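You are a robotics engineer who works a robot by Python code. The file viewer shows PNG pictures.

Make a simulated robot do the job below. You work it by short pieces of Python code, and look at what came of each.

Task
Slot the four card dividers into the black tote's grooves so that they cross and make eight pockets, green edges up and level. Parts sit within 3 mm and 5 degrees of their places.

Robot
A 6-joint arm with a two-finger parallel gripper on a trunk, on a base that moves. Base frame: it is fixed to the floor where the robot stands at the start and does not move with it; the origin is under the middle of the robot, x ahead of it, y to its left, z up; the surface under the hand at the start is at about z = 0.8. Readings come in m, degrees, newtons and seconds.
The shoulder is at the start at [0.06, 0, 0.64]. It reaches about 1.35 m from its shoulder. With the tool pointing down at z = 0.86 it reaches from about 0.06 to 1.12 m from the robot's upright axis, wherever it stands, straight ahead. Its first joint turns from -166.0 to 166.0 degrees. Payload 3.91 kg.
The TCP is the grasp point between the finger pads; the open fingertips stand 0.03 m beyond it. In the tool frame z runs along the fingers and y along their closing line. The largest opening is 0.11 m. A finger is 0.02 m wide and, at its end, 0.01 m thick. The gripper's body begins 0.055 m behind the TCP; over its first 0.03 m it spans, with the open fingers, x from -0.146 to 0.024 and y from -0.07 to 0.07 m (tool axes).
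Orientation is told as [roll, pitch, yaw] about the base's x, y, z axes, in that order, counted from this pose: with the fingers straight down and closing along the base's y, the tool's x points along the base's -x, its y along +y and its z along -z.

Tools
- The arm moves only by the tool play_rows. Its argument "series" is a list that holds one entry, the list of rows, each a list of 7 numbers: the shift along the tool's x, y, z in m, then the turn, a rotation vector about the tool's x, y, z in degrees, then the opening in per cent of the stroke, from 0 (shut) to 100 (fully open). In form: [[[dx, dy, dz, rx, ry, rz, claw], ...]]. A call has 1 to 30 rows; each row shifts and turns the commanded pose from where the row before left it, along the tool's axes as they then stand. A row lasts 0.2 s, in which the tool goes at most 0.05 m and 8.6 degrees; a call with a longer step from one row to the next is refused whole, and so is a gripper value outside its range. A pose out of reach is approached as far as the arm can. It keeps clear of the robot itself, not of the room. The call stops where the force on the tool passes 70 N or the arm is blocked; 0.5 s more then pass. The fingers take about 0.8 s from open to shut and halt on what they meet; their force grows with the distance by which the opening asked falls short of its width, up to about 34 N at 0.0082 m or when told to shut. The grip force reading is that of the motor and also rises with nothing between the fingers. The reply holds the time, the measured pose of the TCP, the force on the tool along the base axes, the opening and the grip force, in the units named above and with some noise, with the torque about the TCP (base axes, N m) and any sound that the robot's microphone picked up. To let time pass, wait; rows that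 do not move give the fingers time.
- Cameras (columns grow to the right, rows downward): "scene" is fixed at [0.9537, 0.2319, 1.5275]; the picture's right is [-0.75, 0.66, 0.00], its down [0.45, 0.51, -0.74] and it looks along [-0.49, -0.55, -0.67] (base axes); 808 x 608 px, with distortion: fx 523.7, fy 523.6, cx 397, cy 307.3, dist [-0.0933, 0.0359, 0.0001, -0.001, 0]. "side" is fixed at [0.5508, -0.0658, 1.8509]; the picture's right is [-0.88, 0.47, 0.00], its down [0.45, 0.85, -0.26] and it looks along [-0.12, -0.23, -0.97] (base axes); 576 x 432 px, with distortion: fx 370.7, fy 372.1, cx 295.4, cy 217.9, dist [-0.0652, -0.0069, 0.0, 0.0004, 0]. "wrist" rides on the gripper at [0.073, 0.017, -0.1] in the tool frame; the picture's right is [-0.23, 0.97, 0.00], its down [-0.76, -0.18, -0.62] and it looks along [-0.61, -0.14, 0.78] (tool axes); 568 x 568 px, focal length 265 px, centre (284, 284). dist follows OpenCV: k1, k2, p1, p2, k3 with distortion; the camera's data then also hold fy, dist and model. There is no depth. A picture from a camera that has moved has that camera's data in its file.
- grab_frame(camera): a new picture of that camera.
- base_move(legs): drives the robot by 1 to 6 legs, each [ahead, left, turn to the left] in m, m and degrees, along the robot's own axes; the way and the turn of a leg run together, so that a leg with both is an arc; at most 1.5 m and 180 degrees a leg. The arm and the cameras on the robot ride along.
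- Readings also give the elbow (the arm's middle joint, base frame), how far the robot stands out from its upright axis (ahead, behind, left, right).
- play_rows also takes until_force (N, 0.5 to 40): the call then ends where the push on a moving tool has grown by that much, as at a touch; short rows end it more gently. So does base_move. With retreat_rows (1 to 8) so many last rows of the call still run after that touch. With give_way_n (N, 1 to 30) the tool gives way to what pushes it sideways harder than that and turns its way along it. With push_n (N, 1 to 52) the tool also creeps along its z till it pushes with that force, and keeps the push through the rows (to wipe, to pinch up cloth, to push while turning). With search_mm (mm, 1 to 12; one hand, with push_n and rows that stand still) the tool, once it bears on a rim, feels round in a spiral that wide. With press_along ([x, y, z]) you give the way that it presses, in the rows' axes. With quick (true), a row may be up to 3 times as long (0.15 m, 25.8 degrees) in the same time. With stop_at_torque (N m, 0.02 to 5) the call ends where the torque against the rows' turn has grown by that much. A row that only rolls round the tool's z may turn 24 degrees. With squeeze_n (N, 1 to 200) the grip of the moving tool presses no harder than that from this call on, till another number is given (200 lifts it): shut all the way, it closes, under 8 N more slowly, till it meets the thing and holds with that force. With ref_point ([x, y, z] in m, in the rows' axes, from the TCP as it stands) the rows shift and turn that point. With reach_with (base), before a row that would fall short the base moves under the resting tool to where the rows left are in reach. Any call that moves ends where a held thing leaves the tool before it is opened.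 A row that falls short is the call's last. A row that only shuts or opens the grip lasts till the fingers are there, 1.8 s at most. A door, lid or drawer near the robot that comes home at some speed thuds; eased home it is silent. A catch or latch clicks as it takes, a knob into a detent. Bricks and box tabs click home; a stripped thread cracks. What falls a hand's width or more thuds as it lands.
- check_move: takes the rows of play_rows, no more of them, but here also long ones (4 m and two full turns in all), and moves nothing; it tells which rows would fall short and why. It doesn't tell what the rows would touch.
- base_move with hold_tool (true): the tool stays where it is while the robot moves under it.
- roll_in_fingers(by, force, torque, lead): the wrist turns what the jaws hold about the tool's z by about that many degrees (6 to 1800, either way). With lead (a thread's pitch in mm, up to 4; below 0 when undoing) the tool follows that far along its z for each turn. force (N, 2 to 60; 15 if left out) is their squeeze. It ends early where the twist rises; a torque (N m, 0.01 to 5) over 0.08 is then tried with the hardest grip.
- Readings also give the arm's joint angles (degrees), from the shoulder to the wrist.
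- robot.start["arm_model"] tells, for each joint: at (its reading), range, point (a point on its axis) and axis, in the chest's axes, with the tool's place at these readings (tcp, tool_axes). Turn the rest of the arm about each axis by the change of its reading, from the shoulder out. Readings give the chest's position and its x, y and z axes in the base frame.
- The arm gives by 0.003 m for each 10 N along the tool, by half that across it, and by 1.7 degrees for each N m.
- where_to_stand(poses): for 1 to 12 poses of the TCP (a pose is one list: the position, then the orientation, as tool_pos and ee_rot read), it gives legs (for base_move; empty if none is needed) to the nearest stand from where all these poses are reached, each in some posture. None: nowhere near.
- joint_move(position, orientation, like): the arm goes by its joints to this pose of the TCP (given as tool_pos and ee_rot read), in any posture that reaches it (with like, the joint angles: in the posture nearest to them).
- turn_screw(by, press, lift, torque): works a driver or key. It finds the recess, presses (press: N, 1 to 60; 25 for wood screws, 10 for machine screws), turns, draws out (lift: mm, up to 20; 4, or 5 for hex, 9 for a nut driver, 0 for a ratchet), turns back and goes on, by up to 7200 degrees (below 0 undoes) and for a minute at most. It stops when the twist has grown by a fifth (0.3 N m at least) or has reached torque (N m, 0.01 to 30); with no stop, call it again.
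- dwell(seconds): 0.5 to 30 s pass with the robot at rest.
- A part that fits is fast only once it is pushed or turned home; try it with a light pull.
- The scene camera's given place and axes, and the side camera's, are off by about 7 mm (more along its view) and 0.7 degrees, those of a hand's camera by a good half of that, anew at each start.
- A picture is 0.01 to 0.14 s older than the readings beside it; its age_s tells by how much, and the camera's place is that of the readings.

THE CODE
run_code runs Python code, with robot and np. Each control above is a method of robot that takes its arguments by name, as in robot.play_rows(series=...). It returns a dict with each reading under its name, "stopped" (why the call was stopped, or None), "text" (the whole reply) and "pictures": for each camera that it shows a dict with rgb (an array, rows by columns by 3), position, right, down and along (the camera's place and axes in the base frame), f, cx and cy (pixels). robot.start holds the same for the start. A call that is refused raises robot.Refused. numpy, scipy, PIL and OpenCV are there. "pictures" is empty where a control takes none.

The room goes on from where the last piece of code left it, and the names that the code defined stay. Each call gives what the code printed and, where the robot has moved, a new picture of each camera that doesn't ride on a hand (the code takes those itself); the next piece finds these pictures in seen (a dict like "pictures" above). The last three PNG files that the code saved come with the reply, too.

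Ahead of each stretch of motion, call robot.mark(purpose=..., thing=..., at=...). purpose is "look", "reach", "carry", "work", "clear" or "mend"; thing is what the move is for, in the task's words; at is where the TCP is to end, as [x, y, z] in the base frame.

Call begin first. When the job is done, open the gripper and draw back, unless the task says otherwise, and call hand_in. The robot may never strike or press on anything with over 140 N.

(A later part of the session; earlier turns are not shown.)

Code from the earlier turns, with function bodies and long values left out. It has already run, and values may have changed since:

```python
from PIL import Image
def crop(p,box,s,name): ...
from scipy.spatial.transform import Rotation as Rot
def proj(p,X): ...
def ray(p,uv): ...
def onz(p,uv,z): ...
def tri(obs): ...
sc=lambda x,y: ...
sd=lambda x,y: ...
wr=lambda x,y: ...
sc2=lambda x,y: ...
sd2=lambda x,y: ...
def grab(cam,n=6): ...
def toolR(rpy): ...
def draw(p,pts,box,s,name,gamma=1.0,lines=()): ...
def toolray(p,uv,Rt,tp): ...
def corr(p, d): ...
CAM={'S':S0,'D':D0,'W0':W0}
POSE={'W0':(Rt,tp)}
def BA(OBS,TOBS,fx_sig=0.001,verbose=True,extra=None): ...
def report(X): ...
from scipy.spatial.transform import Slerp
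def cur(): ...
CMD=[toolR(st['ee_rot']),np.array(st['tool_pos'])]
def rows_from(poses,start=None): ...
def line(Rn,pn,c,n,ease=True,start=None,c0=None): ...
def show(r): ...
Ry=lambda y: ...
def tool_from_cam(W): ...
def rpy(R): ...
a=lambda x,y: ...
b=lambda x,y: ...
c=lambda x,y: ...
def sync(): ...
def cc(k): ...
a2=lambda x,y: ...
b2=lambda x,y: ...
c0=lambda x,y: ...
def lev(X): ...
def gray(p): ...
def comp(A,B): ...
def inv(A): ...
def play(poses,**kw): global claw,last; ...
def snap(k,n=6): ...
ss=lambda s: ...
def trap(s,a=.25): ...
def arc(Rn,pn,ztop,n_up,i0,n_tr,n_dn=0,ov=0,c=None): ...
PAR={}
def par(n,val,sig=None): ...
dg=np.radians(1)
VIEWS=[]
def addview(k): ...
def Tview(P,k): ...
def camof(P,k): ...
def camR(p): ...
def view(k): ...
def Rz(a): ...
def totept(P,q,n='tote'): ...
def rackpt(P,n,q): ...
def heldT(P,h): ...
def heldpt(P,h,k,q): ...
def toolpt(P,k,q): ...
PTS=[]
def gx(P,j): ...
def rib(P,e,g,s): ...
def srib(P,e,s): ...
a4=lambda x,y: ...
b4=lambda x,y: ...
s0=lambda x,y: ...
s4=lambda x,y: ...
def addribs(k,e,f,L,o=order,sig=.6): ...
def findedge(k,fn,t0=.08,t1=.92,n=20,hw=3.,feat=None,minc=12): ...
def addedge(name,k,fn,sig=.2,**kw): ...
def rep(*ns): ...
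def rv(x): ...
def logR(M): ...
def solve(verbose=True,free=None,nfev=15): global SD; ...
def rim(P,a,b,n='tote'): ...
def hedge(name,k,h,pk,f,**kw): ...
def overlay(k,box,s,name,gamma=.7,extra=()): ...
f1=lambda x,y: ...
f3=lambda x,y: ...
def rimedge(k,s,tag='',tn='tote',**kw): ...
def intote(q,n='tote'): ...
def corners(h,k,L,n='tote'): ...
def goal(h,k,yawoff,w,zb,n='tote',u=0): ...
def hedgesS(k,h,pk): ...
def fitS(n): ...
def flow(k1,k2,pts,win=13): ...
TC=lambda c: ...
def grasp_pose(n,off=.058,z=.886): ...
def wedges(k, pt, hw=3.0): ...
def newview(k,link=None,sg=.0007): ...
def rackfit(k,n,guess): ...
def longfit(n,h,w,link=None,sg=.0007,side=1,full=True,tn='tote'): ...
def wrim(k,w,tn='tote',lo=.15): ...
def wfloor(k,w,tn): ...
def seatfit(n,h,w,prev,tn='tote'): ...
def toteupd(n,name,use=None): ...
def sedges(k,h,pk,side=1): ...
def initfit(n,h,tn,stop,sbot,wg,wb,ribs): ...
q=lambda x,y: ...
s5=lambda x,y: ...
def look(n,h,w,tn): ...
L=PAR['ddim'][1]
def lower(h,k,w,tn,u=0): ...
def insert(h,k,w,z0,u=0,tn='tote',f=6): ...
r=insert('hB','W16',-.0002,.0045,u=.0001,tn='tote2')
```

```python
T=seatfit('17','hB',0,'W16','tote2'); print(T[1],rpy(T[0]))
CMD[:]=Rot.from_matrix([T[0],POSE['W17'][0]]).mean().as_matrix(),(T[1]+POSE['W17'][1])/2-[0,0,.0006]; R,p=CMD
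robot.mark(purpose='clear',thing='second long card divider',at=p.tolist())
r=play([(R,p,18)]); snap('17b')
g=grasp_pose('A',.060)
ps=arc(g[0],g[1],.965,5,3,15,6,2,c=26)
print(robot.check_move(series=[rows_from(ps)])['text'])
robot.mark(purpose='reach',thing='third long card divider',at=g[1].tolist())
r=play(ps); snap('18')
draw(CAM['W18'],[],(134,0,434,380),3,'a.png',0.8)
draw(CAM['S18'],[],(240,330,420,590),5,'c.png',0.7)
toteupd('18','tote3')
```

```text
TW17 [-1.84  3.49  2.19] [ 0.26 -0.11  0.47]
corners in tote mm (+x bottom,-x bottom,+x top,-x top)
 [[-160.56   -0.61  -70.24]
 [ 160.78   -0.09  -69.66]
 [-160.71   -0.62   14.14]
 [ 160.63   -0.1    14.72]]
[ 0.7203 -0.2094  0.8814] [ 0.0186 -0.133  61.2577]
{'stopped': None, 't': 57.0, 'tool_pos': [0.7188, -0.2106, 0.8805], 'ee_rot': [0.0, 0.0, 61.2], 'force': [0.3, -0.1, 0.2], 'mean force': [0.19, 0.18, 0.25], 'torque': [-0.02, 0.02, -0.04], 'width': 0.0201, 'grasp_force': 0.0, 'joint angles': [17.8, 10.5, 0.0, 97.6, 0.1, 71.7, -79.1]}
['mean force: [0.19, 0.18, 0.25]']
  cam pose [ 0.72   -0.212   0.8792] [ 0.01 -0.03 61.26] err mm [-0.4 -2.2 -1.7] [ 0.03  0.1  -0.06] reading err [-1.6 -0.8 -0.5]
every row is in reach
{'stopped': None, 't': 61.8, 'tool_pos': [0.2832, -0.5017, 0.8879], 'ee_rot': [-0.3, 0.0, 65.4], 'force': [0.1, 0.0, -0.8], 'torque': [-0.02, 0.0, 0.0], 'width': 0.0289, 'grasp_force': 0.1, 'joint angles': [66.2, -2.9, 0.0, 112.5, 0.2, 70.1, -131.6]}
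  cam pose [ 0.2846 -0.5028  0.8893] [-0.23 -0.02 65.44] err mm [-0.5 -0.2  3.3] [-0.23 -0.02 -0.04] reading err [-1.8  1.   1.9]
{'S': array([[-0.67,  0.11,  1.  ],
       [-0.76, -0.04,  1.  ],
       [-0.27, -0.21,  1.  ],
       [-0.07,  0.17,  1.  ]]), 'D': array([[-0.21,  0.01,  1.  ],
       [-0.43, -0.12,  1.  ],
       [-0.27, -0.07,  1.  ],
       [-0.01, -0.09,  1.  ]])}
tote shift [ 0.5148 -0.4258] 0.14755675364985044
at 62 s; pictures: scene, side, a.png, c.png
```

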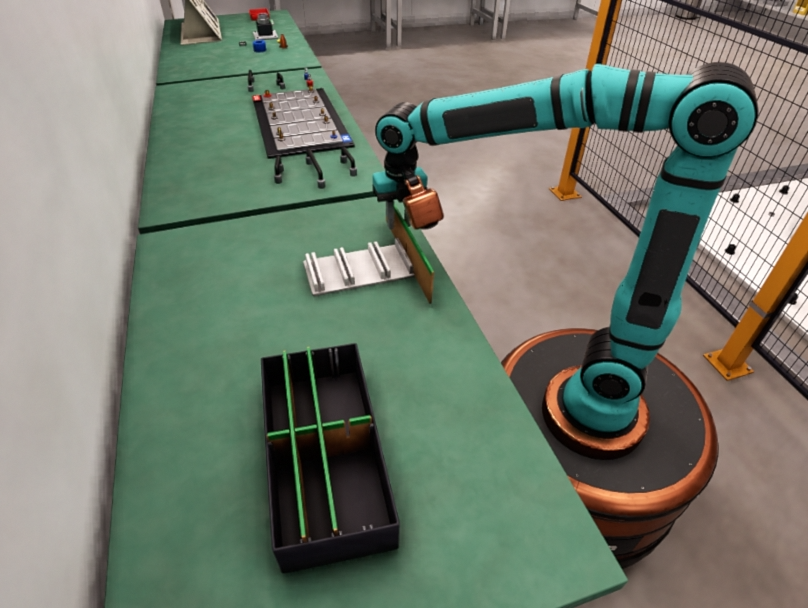

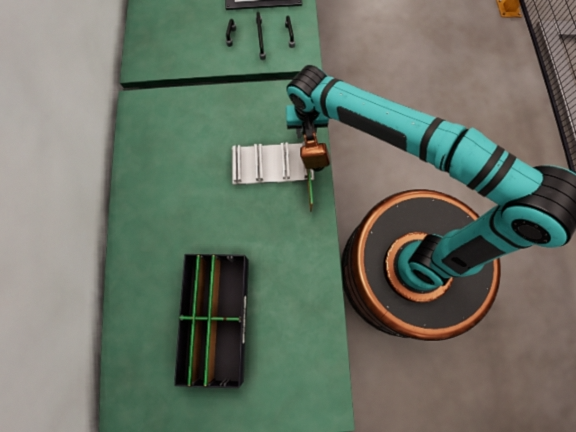

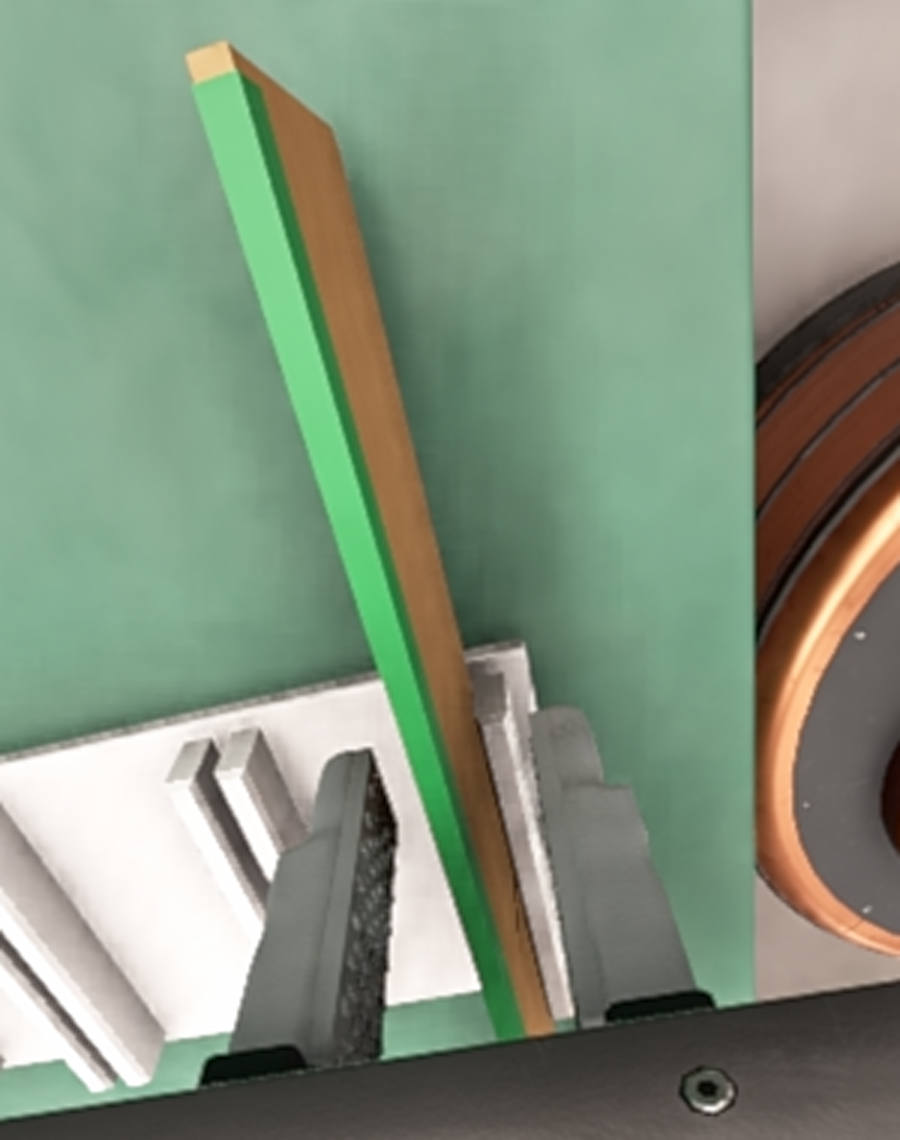

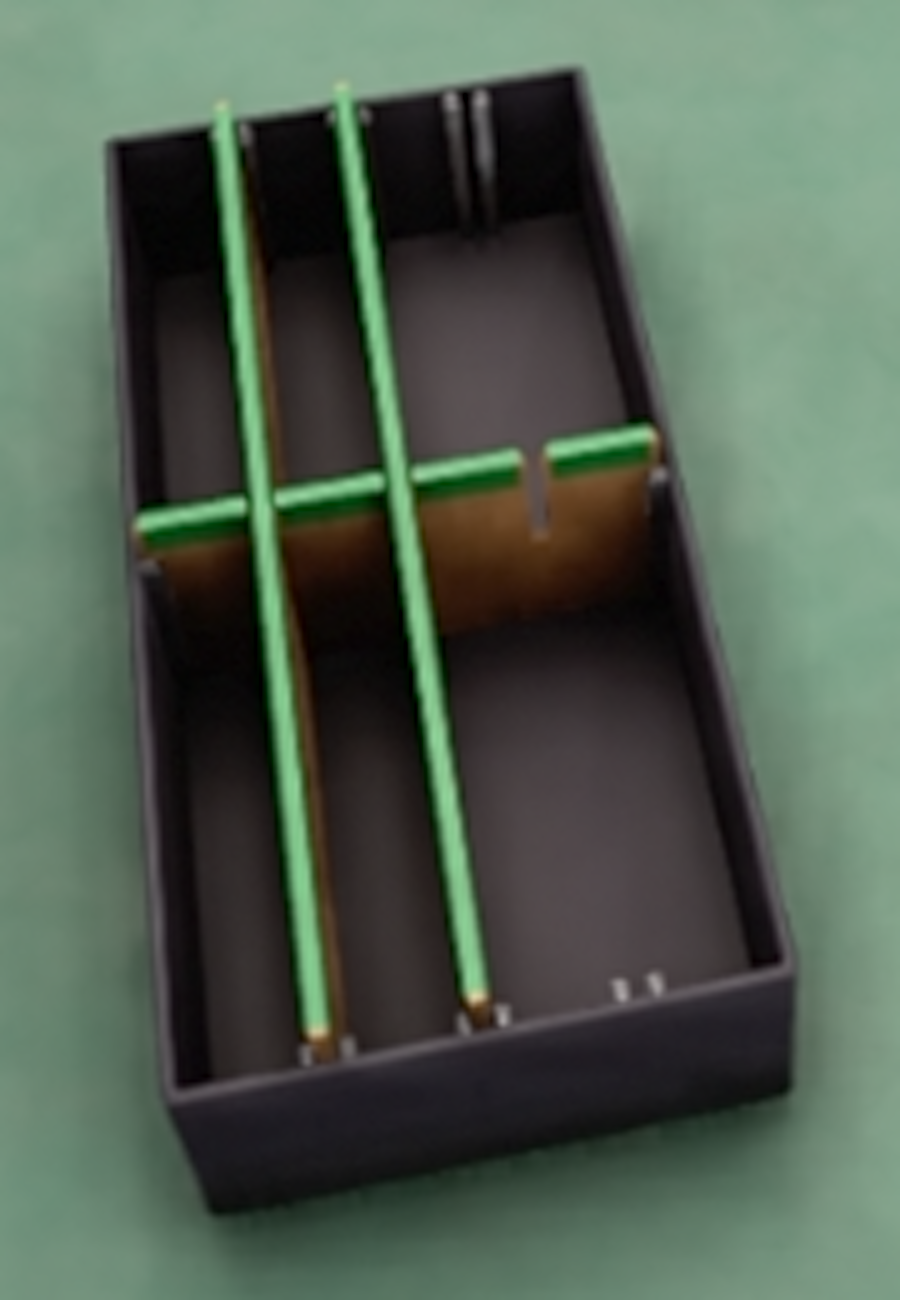

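```python
rackfit('W18','A',[(134+215/3,78/3),(134+334/3,130/3)])
CMD[:]=Tview(PAR,'W18')
g=grasp_pose('A',.060,.887)
assert np.linalg.norm(g[1]-CMD[1])<.005
robot.mark(purpose='reach',thing='third long card divider',at=g[1].tolist())
r=play([(g[0],g[1],14),(g[0],g[1],0)]); snap('19')
assert 0.002<r['width']<0.005
par('hA',[-.060,0,-.007,0,0,0],[.005,.0002,.005,.15*dg,1*dg,.15*dg])
pt_=totept(PAR,[-.0615,.038,.024+.0773],'tote3')
ps=arc(Ry(PAR['tote3'][2]/dg),pt_,1.0,7,5,15,4,3)
robot.mark(purpose='carry',thing='third long card divider',at=[pt_[0],pt_[1],.883])
r=play(ps); snap('20')
draw(CAM['W20'],[],(0,0,568,380),2.5,'a.png',0.7)
draw(CAM['S20'],[],(220,330,420,590),5,'c.png',0.7)
```

```text
cost 114.72490409326268 it 1
[('S_far', 'S', [-0.2, -1.2]), ('S_fb', 'W2', [0.4, 1.0]), ('hg4', 'W4', [1.1, -0.2]), ('fing', 'S4', [0.0, 1.1]), ('rimouta', 'W5', [-0.4, -0.3]), ('rimoutb', 'W5', [0.2, 0.4]), ('shortbot', 'W15', [0.5, 0.4])]
card in tool mm
 [[ 100.61   -0.82   -2.94]
 [  -2.09   -0.37   16.85]
 [-220.72    0.39   -3.57]
 [ 100.45   -0.56   81.43]]
TW18 [-0.42  0.13  3.43] [-0.18 -0.11 -0.22]
{'stopped': None, 't': 62.5, 'tool_pos': [0.2831, -0.5029, 0.8865], 'ee_rot': [-0.2, 0.0, 65.4], 'force': [0.2, -0.1, 3.6], 'torque': [0.04, 0.03, 0.03], 'width': 0.0029, 'grasp_force': 34.1, 'joint angles': [66.2, -2.8, 0.0, 112.6, 0.1, 70.0, -131.6]}
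  cam pose [ 0.2847 -0.5028  0.8875] [-0.08  0.01 65.51] err mm [-0.3 -0.1  0.5] [-0.08  0.01  0.03] reading err [-1.9 -0.2 -0.5]
{'stopped': None, 't': 67.3, 'tool_pos': [0.6822, -0.1922, 0.9765], 'ee_rot': [0.2, -0.1, 61.4], 'force': [-0.5, 0.0, 0.1], 'torque': [-0.02, -0.01, -0.04], 'width': 0.0029, 'grasp_force': 33.9, 'joint angles': [17.3, 5.3, 0.0, 94.0, 0.1, 80.8, -78.8]}
  cam pose [ 0.6835 -0.1924  0.9767] [ 0.2  -0.05 61.56] err mm [-1.7  0.9 -2.2] [ 0.2  -0.05  0.38] reading err [-3.1  1.1 -2.4]
at 67 s; pictures: scene, side, a.png, c.png
```

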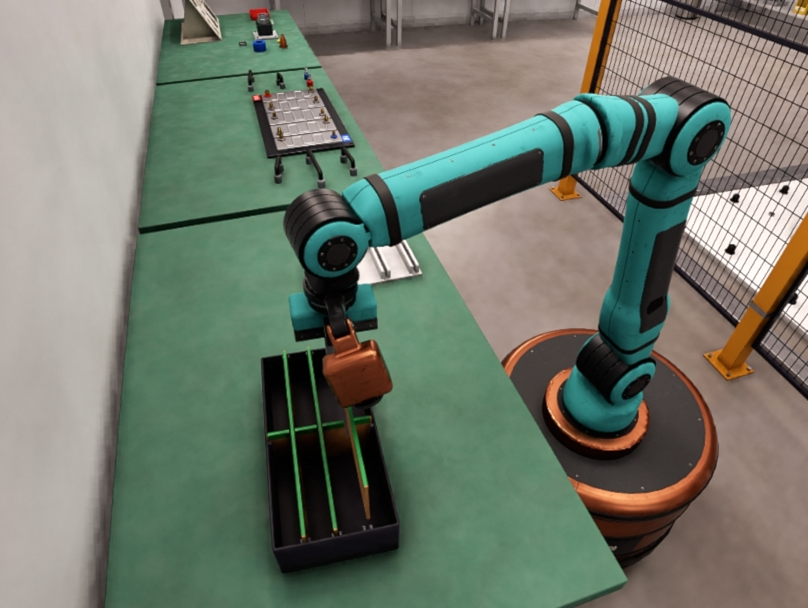

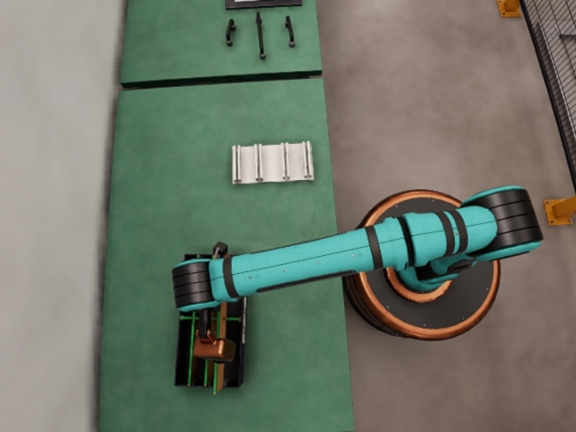

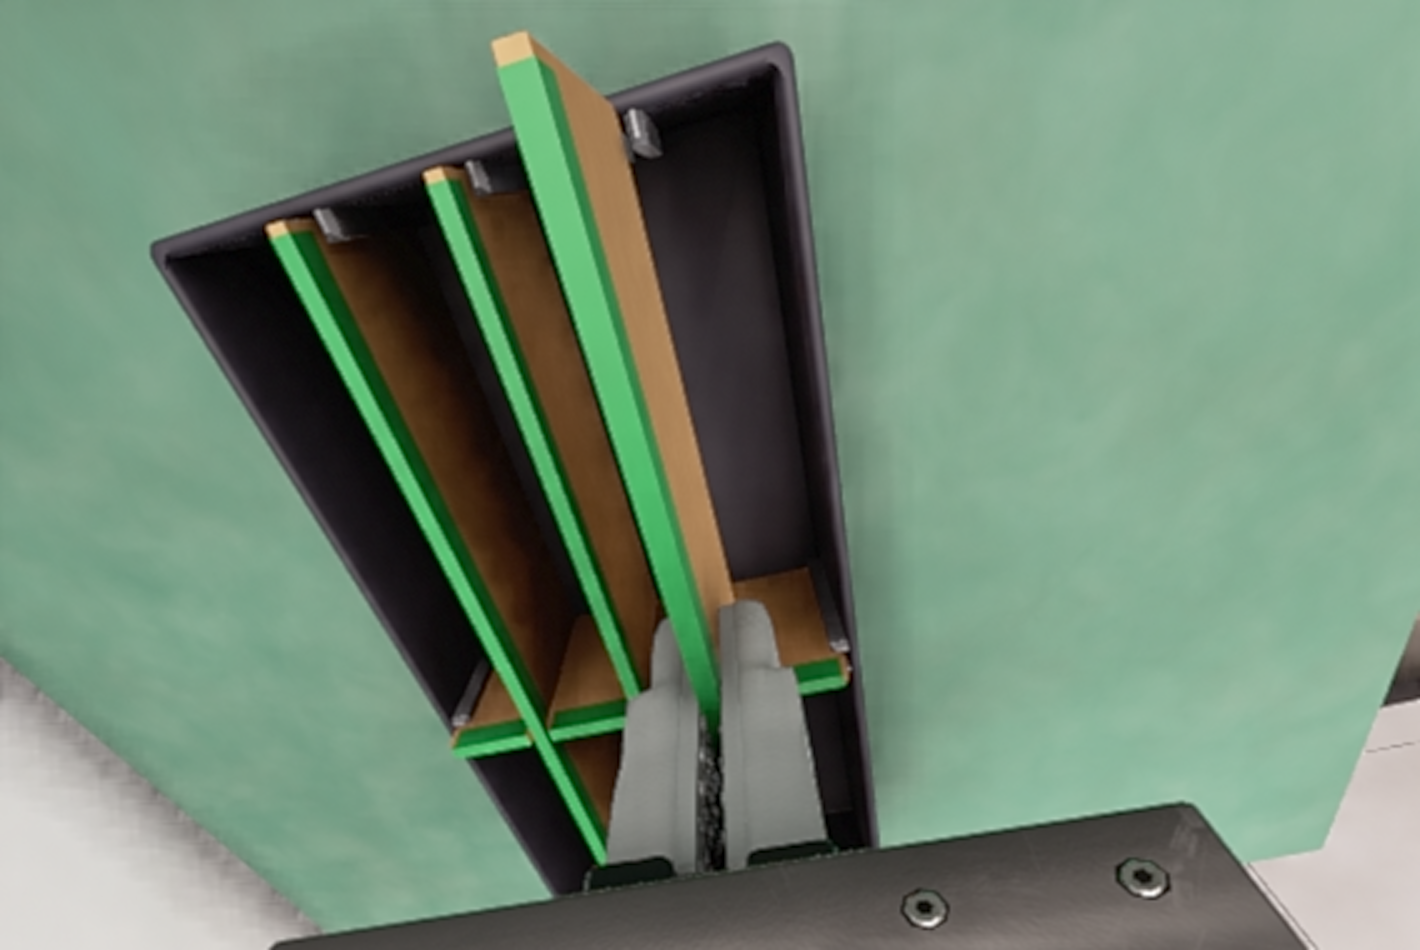

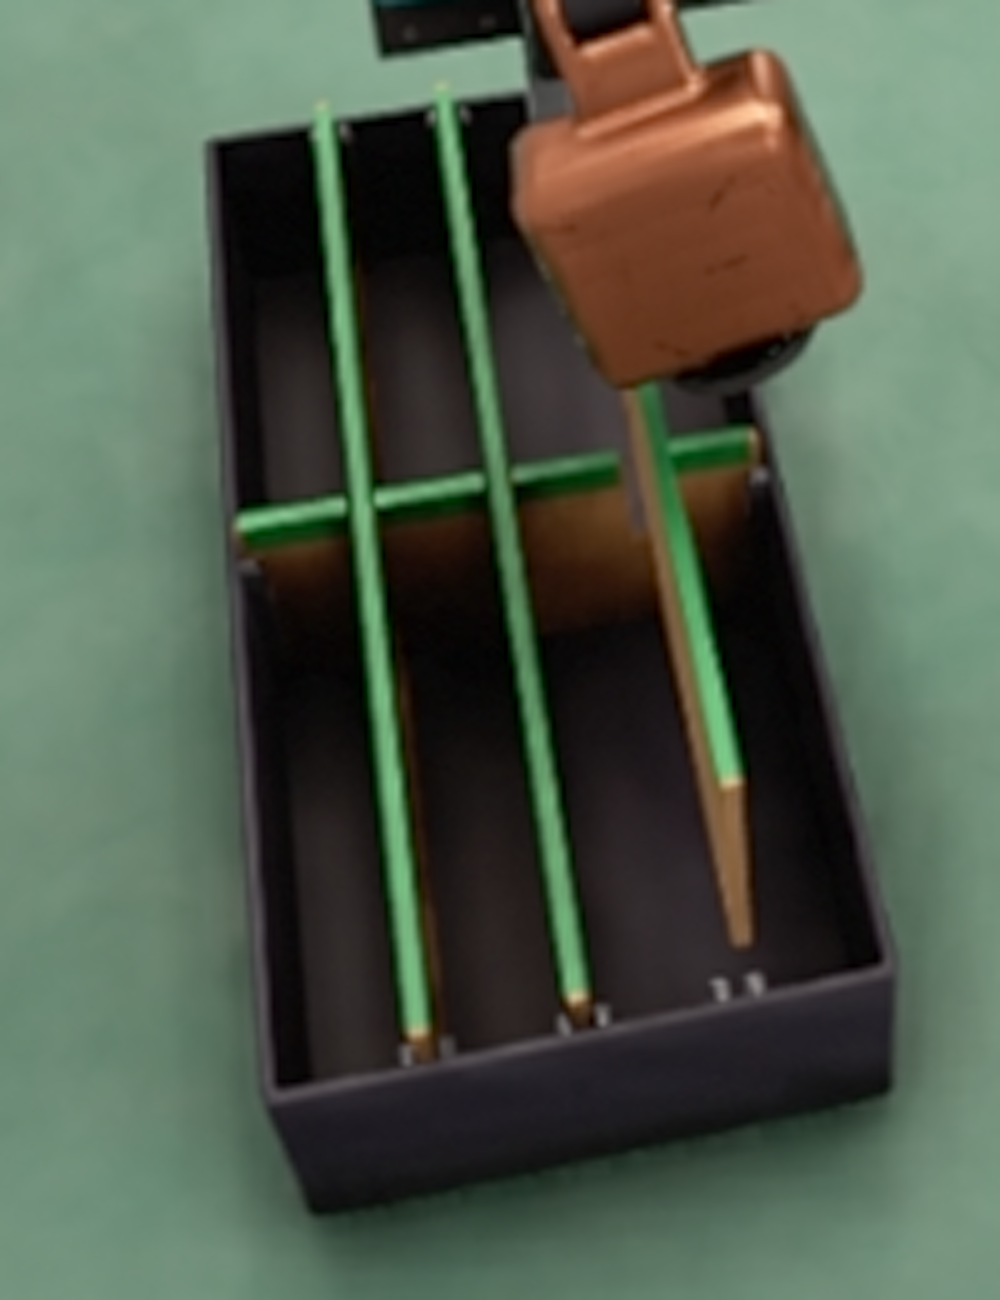

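```python
def wrim(k,w,tn='tote',lo=.05):
    rimedge(k,'out',tn=tn,t0=.03,t1=.42); rimedge(k,'out','b',tn=tn,t0=.6,t1=.72)
    rimedge(k,'in','a',tn=tn,t0=lo,t1=.34,hw=4.); rimedge(k,'in','b',tn=tn,t0=.66,t1=.74)
    rimedge(k,'far',tn=tn,t0=.79,t1=.95,hw=4.); rimedge(k,'far','l',tn=tn,t0=.04,t1=.56,hw=4.)
    wfloor(k,w,tn)
initfit('20','hA','tote3',s5(731,783),s5(742,949),q(518,62),q(614,104),[(1,1,q(635,123)),(0,1,q(474,175)),(-1,1,q(322,222))])
longfit('20','hA',.04,side=-1,tn='tote3')
e=intote(heldpt(PAR,'hA','W20',[0,0,PAR['ddim'][2]]),'tote3'); assert abs(e[0])<.005 and abs(e[1]-.04)<.005
def lower(h,k,w,tn,u=0,z0=.026):
    return play([(*goal(h,k,0,w,z,tn,u),0) for z in .0035+(z0-.0035)*np.array([.85,.65,.45,.27,.11,0])],until_force=4)
robot.mark(purpose='carry',thing='third long card divider',at=goal('hA','W20',0,.04,-.0723,'tote3')[1].tolist())
r=lower('hA','W20',.0398,'tote3',.0001,e[2]); snap('21')
if not r['stopped']:
    newview('W21','W20',.001); PAR['TW21'][:]=(PAR['TW21']+PAR['TW20'])/2
    longfit('21','hA',.04,side=-1,tn='tote3'); look('21','hA',.04,'tote3')
```

```text
cost 120.79663627018465 it 1
[('S_far', 'S', [-0.2, -1.2]), ('S_fb', 'W2', [0.4, 1.1]), ('hg4', 'W4', [1.1, -0.1]), ('fing', 'S4', [0.0, 1.0]), ('rimouta', 'W5', [-0.4, -0.3]), ('rimoutb', 'W5', [0.2, 0.4]), ('floor_in', 'W11', [-0.4, -0.3]), ('shortbot', 'W15', [0.5, 0.5]), ('floor_in', 'W20', [0.3, 0.4]), ('sbot', 'S20', [-0.2, -0.4])]
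tote3 [ 0.7484 -0.1578] [] 61.19
tdim [161.59  77.89   3.71  72.18   4.61  39.94   2.64   1.52]
ddim [ 76.69 160.68  84.54   2.13   1.78]
hA [-60.61   0.07  -7.7 ] [ 0.03 -0.01  0.05]
TW20 [-2.03  1.48 -2.41] [0.18 0.2  0.33]
dW [-2.4  -6.39 -9.5 ] [0.04 0.09 0.33]
corners in tote mm (+x bottom,-x bottom,+x top,-x top)
 [[-161.15   40.64   21.92]
 [ 160.22   42.16   22.3 ]
 [-161.24   40.31  106.46]
 [ 160.12   41.82  106.84]]
{'stopped': None, 't': 68.9, 'tool_pos': [0.6846, -0.1939, 0.957], 'ee_rot': [-0.1, 0.0, 61.0], 'force': [-0.3, -0.5, -0.2], 'torque': [-0.07, 0.0, 0.04], 'width': 0.0029, 'grasp_force': 33.6, 'joint angles': [17.2, 5.5, 0.0, 95.6, -0.1, 78.6, -78.1]}
  cam pose [ 0.6856 -0.1924  0.9584] [-0.22  0.05 61.09] err mm [-0.8  0.8 -2. ] [ 0.01 -0.01  0.18] reading err [-1.9 -0.7 -3.4]
cost 128.83314179281322 it 1
[('B_nb', 'S', [0.1, 1.0]), ('S_far', 'S', [-0.2, -1.2]), ('S_fb', 'W2', [0.4, 1.1]), ('hg4', 'W4', [1.1, -0.1]), ('fing', 'S4', [0.0, 1.0]), ('rimouta', 'W5', [-0.4, -0.3]), ('rimoutb', 'W5', [0.2, 0.4]), ('floor_in', 'W11', [-0.5, -0.3]), ('shortbot', 'W15', [0.6, 0.5]), ('floor_in', 'W20', [0.3, 0.4]), ('sbot', 'S21', [-0.1, -0.5])]
tote3 [ 0.7484 -0.1579] [] 61.2
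tdim [161.55  77.87   3.71  72.12   4.6   39.93   2.64   1.52]
ddim [ 76.68 160.71  84.58   2.13   1.77]
hA [-60.65   0.11  -7.57] [0.04 0.03 0.04]
TW21 [-0.96  1.11 -1.77] [0.08 0.07 0.14]
dW [-2.39 -6.36 -9.51] [0.04 0.08 0.34]
corners in tote mm (+x bottom,-x bottom,+x top,-x top)
 [[-160.47   38.91    4.09]
 [ 160.95   37.88    3.73]
 [-160.37   39.15   88.67]
 [ 161.05   38.13   88.3 ]]
at 69 s; pictures: scene, side, c.png
```

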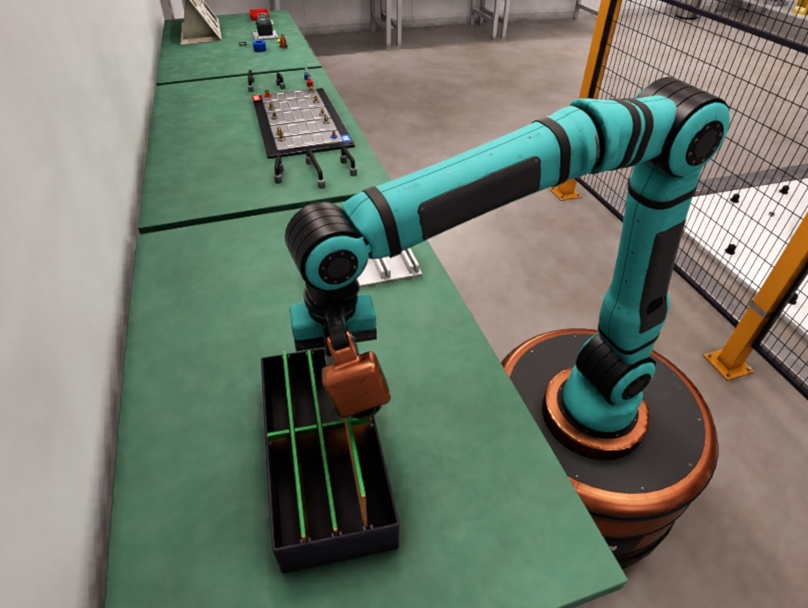

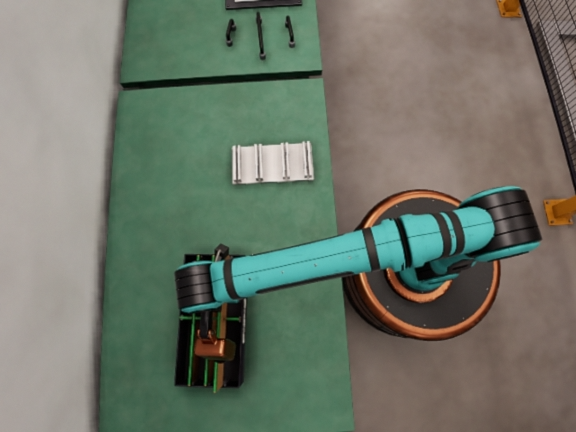

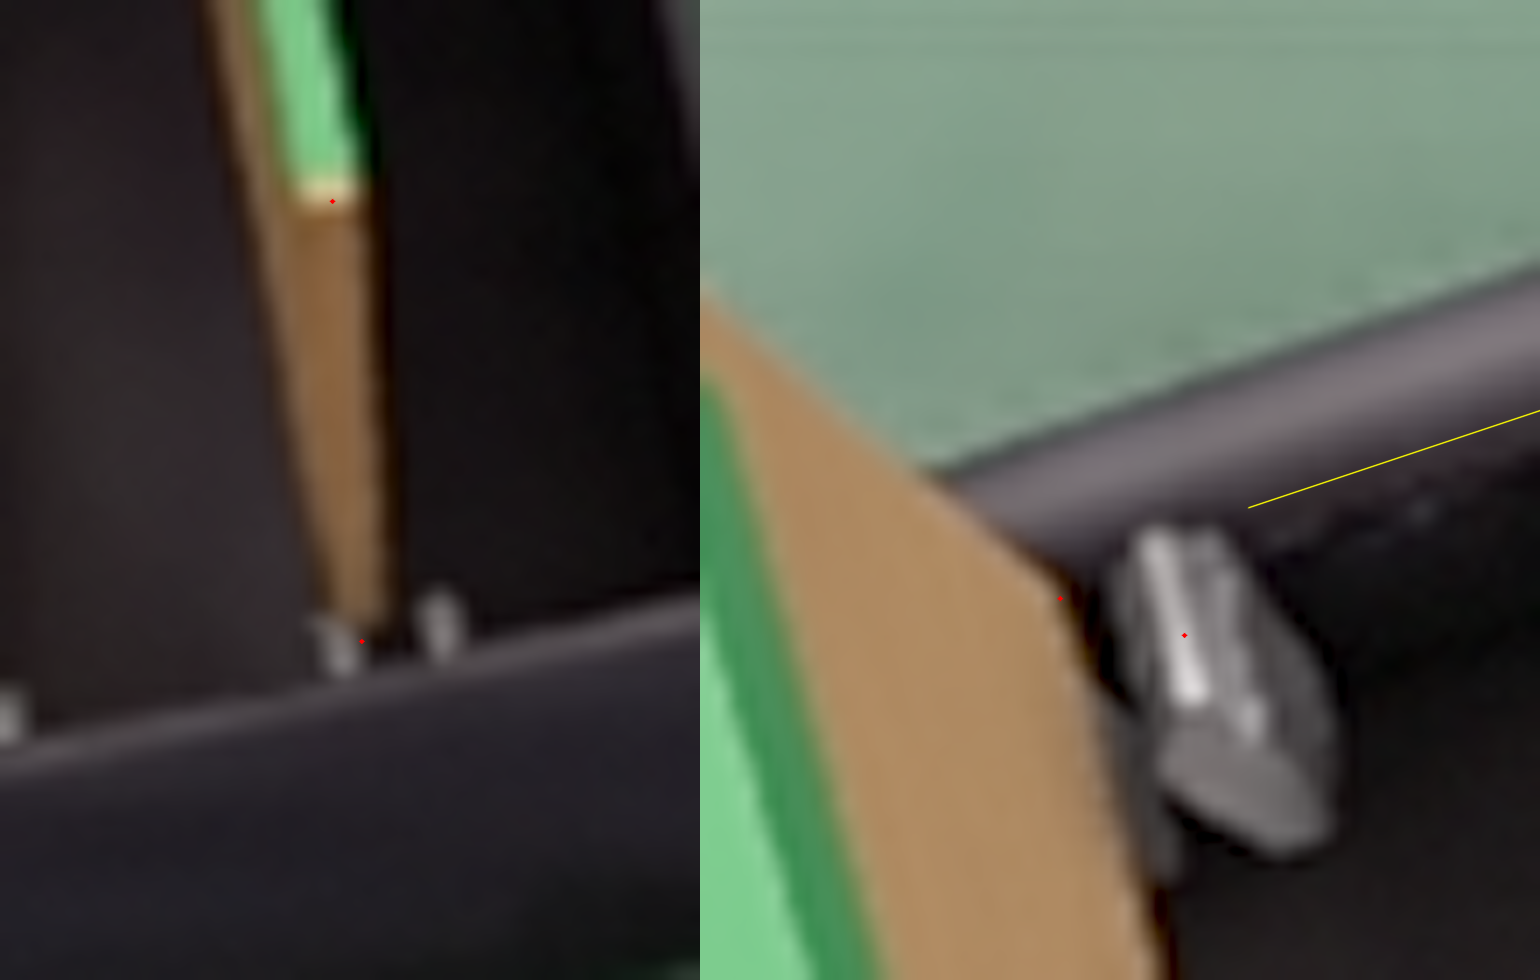

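```python
robot.mark(purpose='work',thing='third long card divider',at=goal('hA','W21',0,.04,-.0723,'tote3')[1].tolist())
r=insert('hA','W21',.0400,.0042,u=0,tn='tote3'); snap('22')
draw(CAM['W22'],[],(0,0,568,380),2.5,'a.png',0.7)
draw(CAM['S22'],[],(220,330,420,590),5,'c.png',0.7)
```

```text
28 [ 0.0003  0.0012  0.0008 -0.1647 -0.065  -0.1822  0.    ]
{'stopped': "stopped in row 25: the force on the tool changed by as much as was asked; the commanded pose now lies on the row's line, as far along as the tool got", 't': 74.5, 'tool_pos': [0.6836, -0.1919, 0.8832], 'ee_rot': [-0.2, 0.1, 61.1], 'force': [0.9, -1.4, 1.6], 'torque': [0.0, -0.05, -0.01], 'width': 0.0029, 'grasp_force': 34.3, 'joint angles': [17.2, 6.7, 0.0, 102.0, -0.1, 71.0, -78.3]}
["stopped in row 25: the force on the tool changed by as much as was asked; the commanded pose now lies on the row's line, as far along as the tool got"]
  cam pose [ 0.6847 -0.1921  0.885 ] [-0.06  0.09 61.19] err mm [-0.6  0.8  8.6] [0.   0.09 0.09] reading err [-1.7  1.   6.8]
STOPPED: CMD needs setting
at 75 s; pictures: scene, side, a.png, c.png
```

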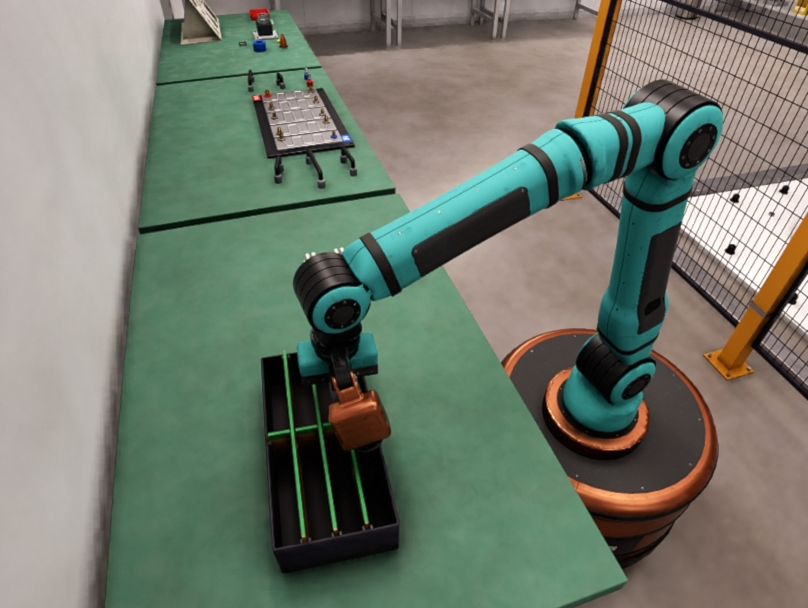

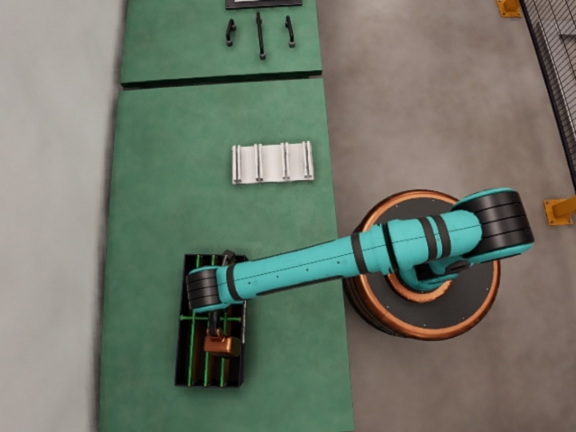

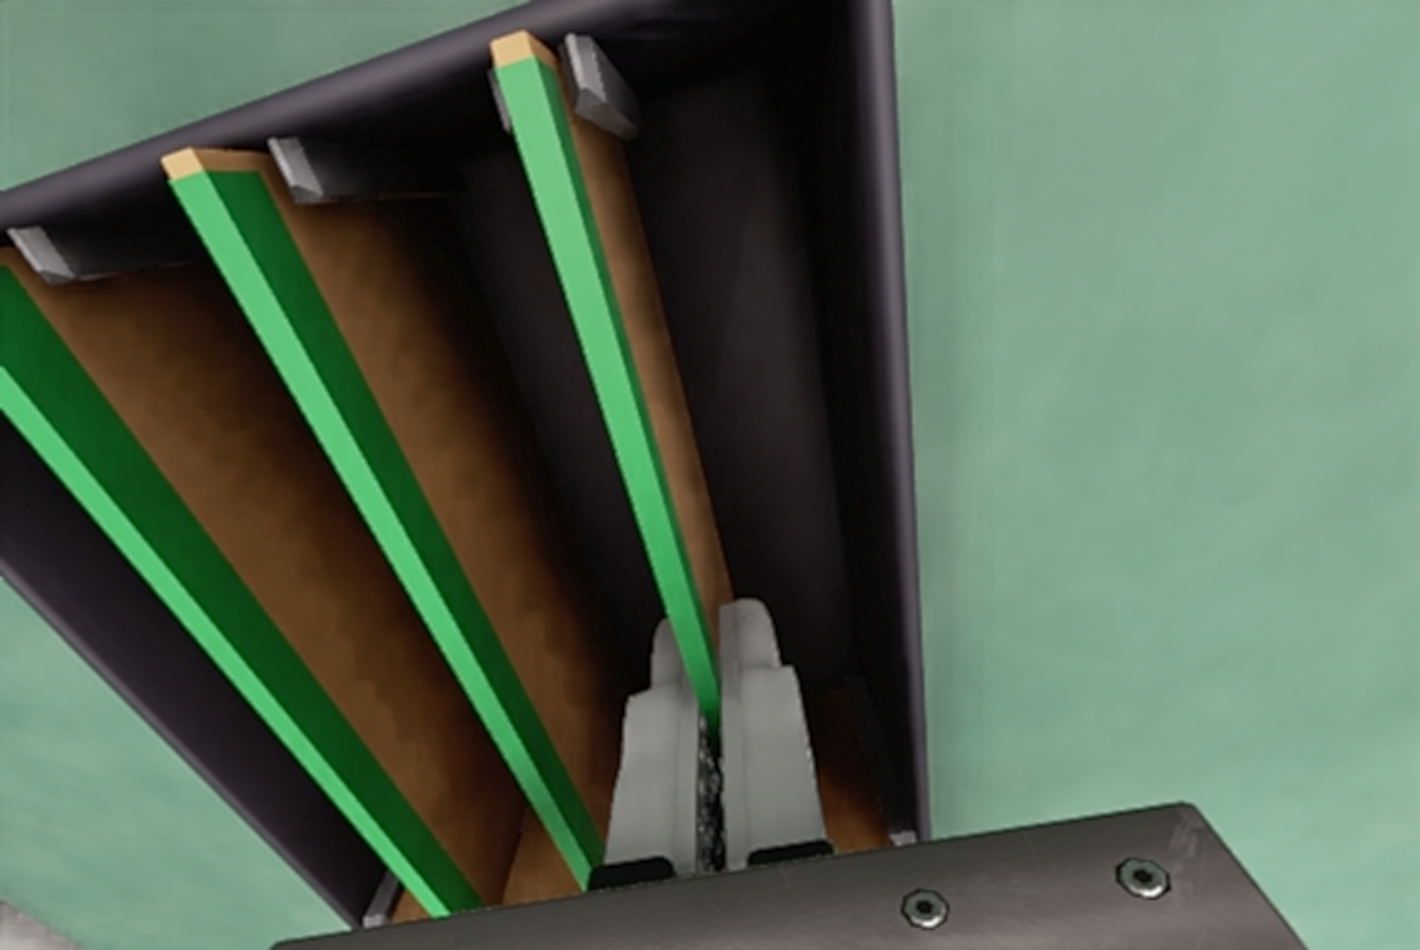

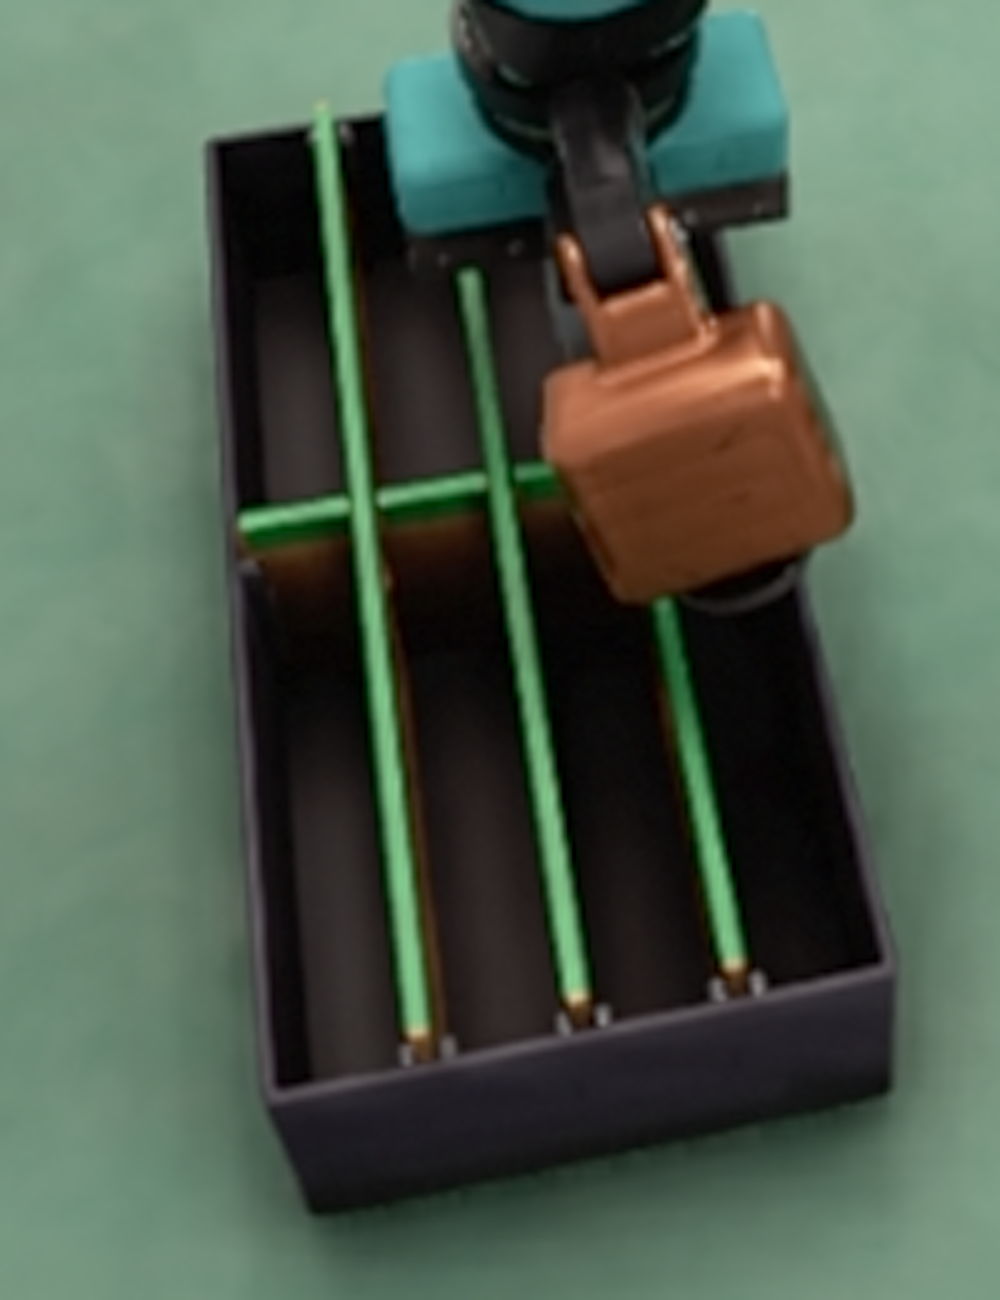

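```python
CMD[:]=Ry(61.2),POSE['W22'][1]-[0,0,.001]; R,p=CMD
pe=totept(PAR,[-.06,.17,.135],'tote3')
robot.mark(purpose='clear',thing='third long card divider',at=pe.tolist())
r=play([(R,p,18)]); snap('22b')
r=play(arc(R,pe,pe[2],7,4,6,c=100)); snap('23',10)
draw(CAM['W23'],[],(0,60,300,400),4,'a.png',0.7)
draw(CAM['S23'],[],(240,330,420,590),5,'c.png',0.7)
draw(CAM['D23'],[],(160,240,265,400),7,'b.png',0.7)
toteupd('23','tote4')
```

```text
{'stopped': None, 't': 75.1, 'tool_pos': [0.683, -0.1929, 0.8829], 'ee_rot': [-0.1, 0.1, 61.1], 'force': [0.3, -0.4, -0.1], 'mean force': [0.17, -0.49, 0.67], 'torque': [-0.03, -0.05, -0.03], 'width': 0.0201, 'grasp_force': 0.0, 'joint angles': [17.2, 6.7, 0.0, 102.0, 0.0, 71.0, -78.3]}
['mean force: [0.17, -0.49, 0.67]']
  cam pose [ 0.6848 -0.192   0.8845] [ 0.    0.09 61.2 ] err mm [0.1 0.1 0.5] [ 0.    0.09 -0.  ] reading err [-1.7 -0.8 -1.1]
{'stopped': None, 't': 78.4, 'tool_pos': [0.5662, -0.1294, 1.0096], 'ee_rot': [-0.1, 0.0, 61.1], 'force': [0.2, -0.5, 0.5], 'torque': [-0.04, 0.0, 0.02], 'width': 0.1097, 'grasp_force': 0.0, 'joint angles': [14.3, -7.3, 0.0, 103.9, 0.0, 83.1, -75.5]}
  cam pose [ 0.5672 -0.1295  1.0104] [-0.23 -0.01 61.26] err mm [-3.4 -0.9 -2.3] [-0.23 -0.01  0.06] reading err [-4.4 -0.9 -3. ]
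{'S': array([[-0.66,  0.13,  1.  ],
       [-0.78, -0.07,  1.  ],
       [-0.27, -0.19,  1.  ],
       [-0.06,  0.2 ,  1.  ]]), 'D': array([[-0.23, -0.03,  1.  ],
       [-0.48, -0.16,  1.  ],
       [-0.21, -0.14,  1.  ],
       [-0.04, -0.08,  1.  ]])}
tote shift [ 0.5219 -0.4407] 0.15706383705420113
at 78 s; pictures: scene, side, a.png, c.png, b.png
```

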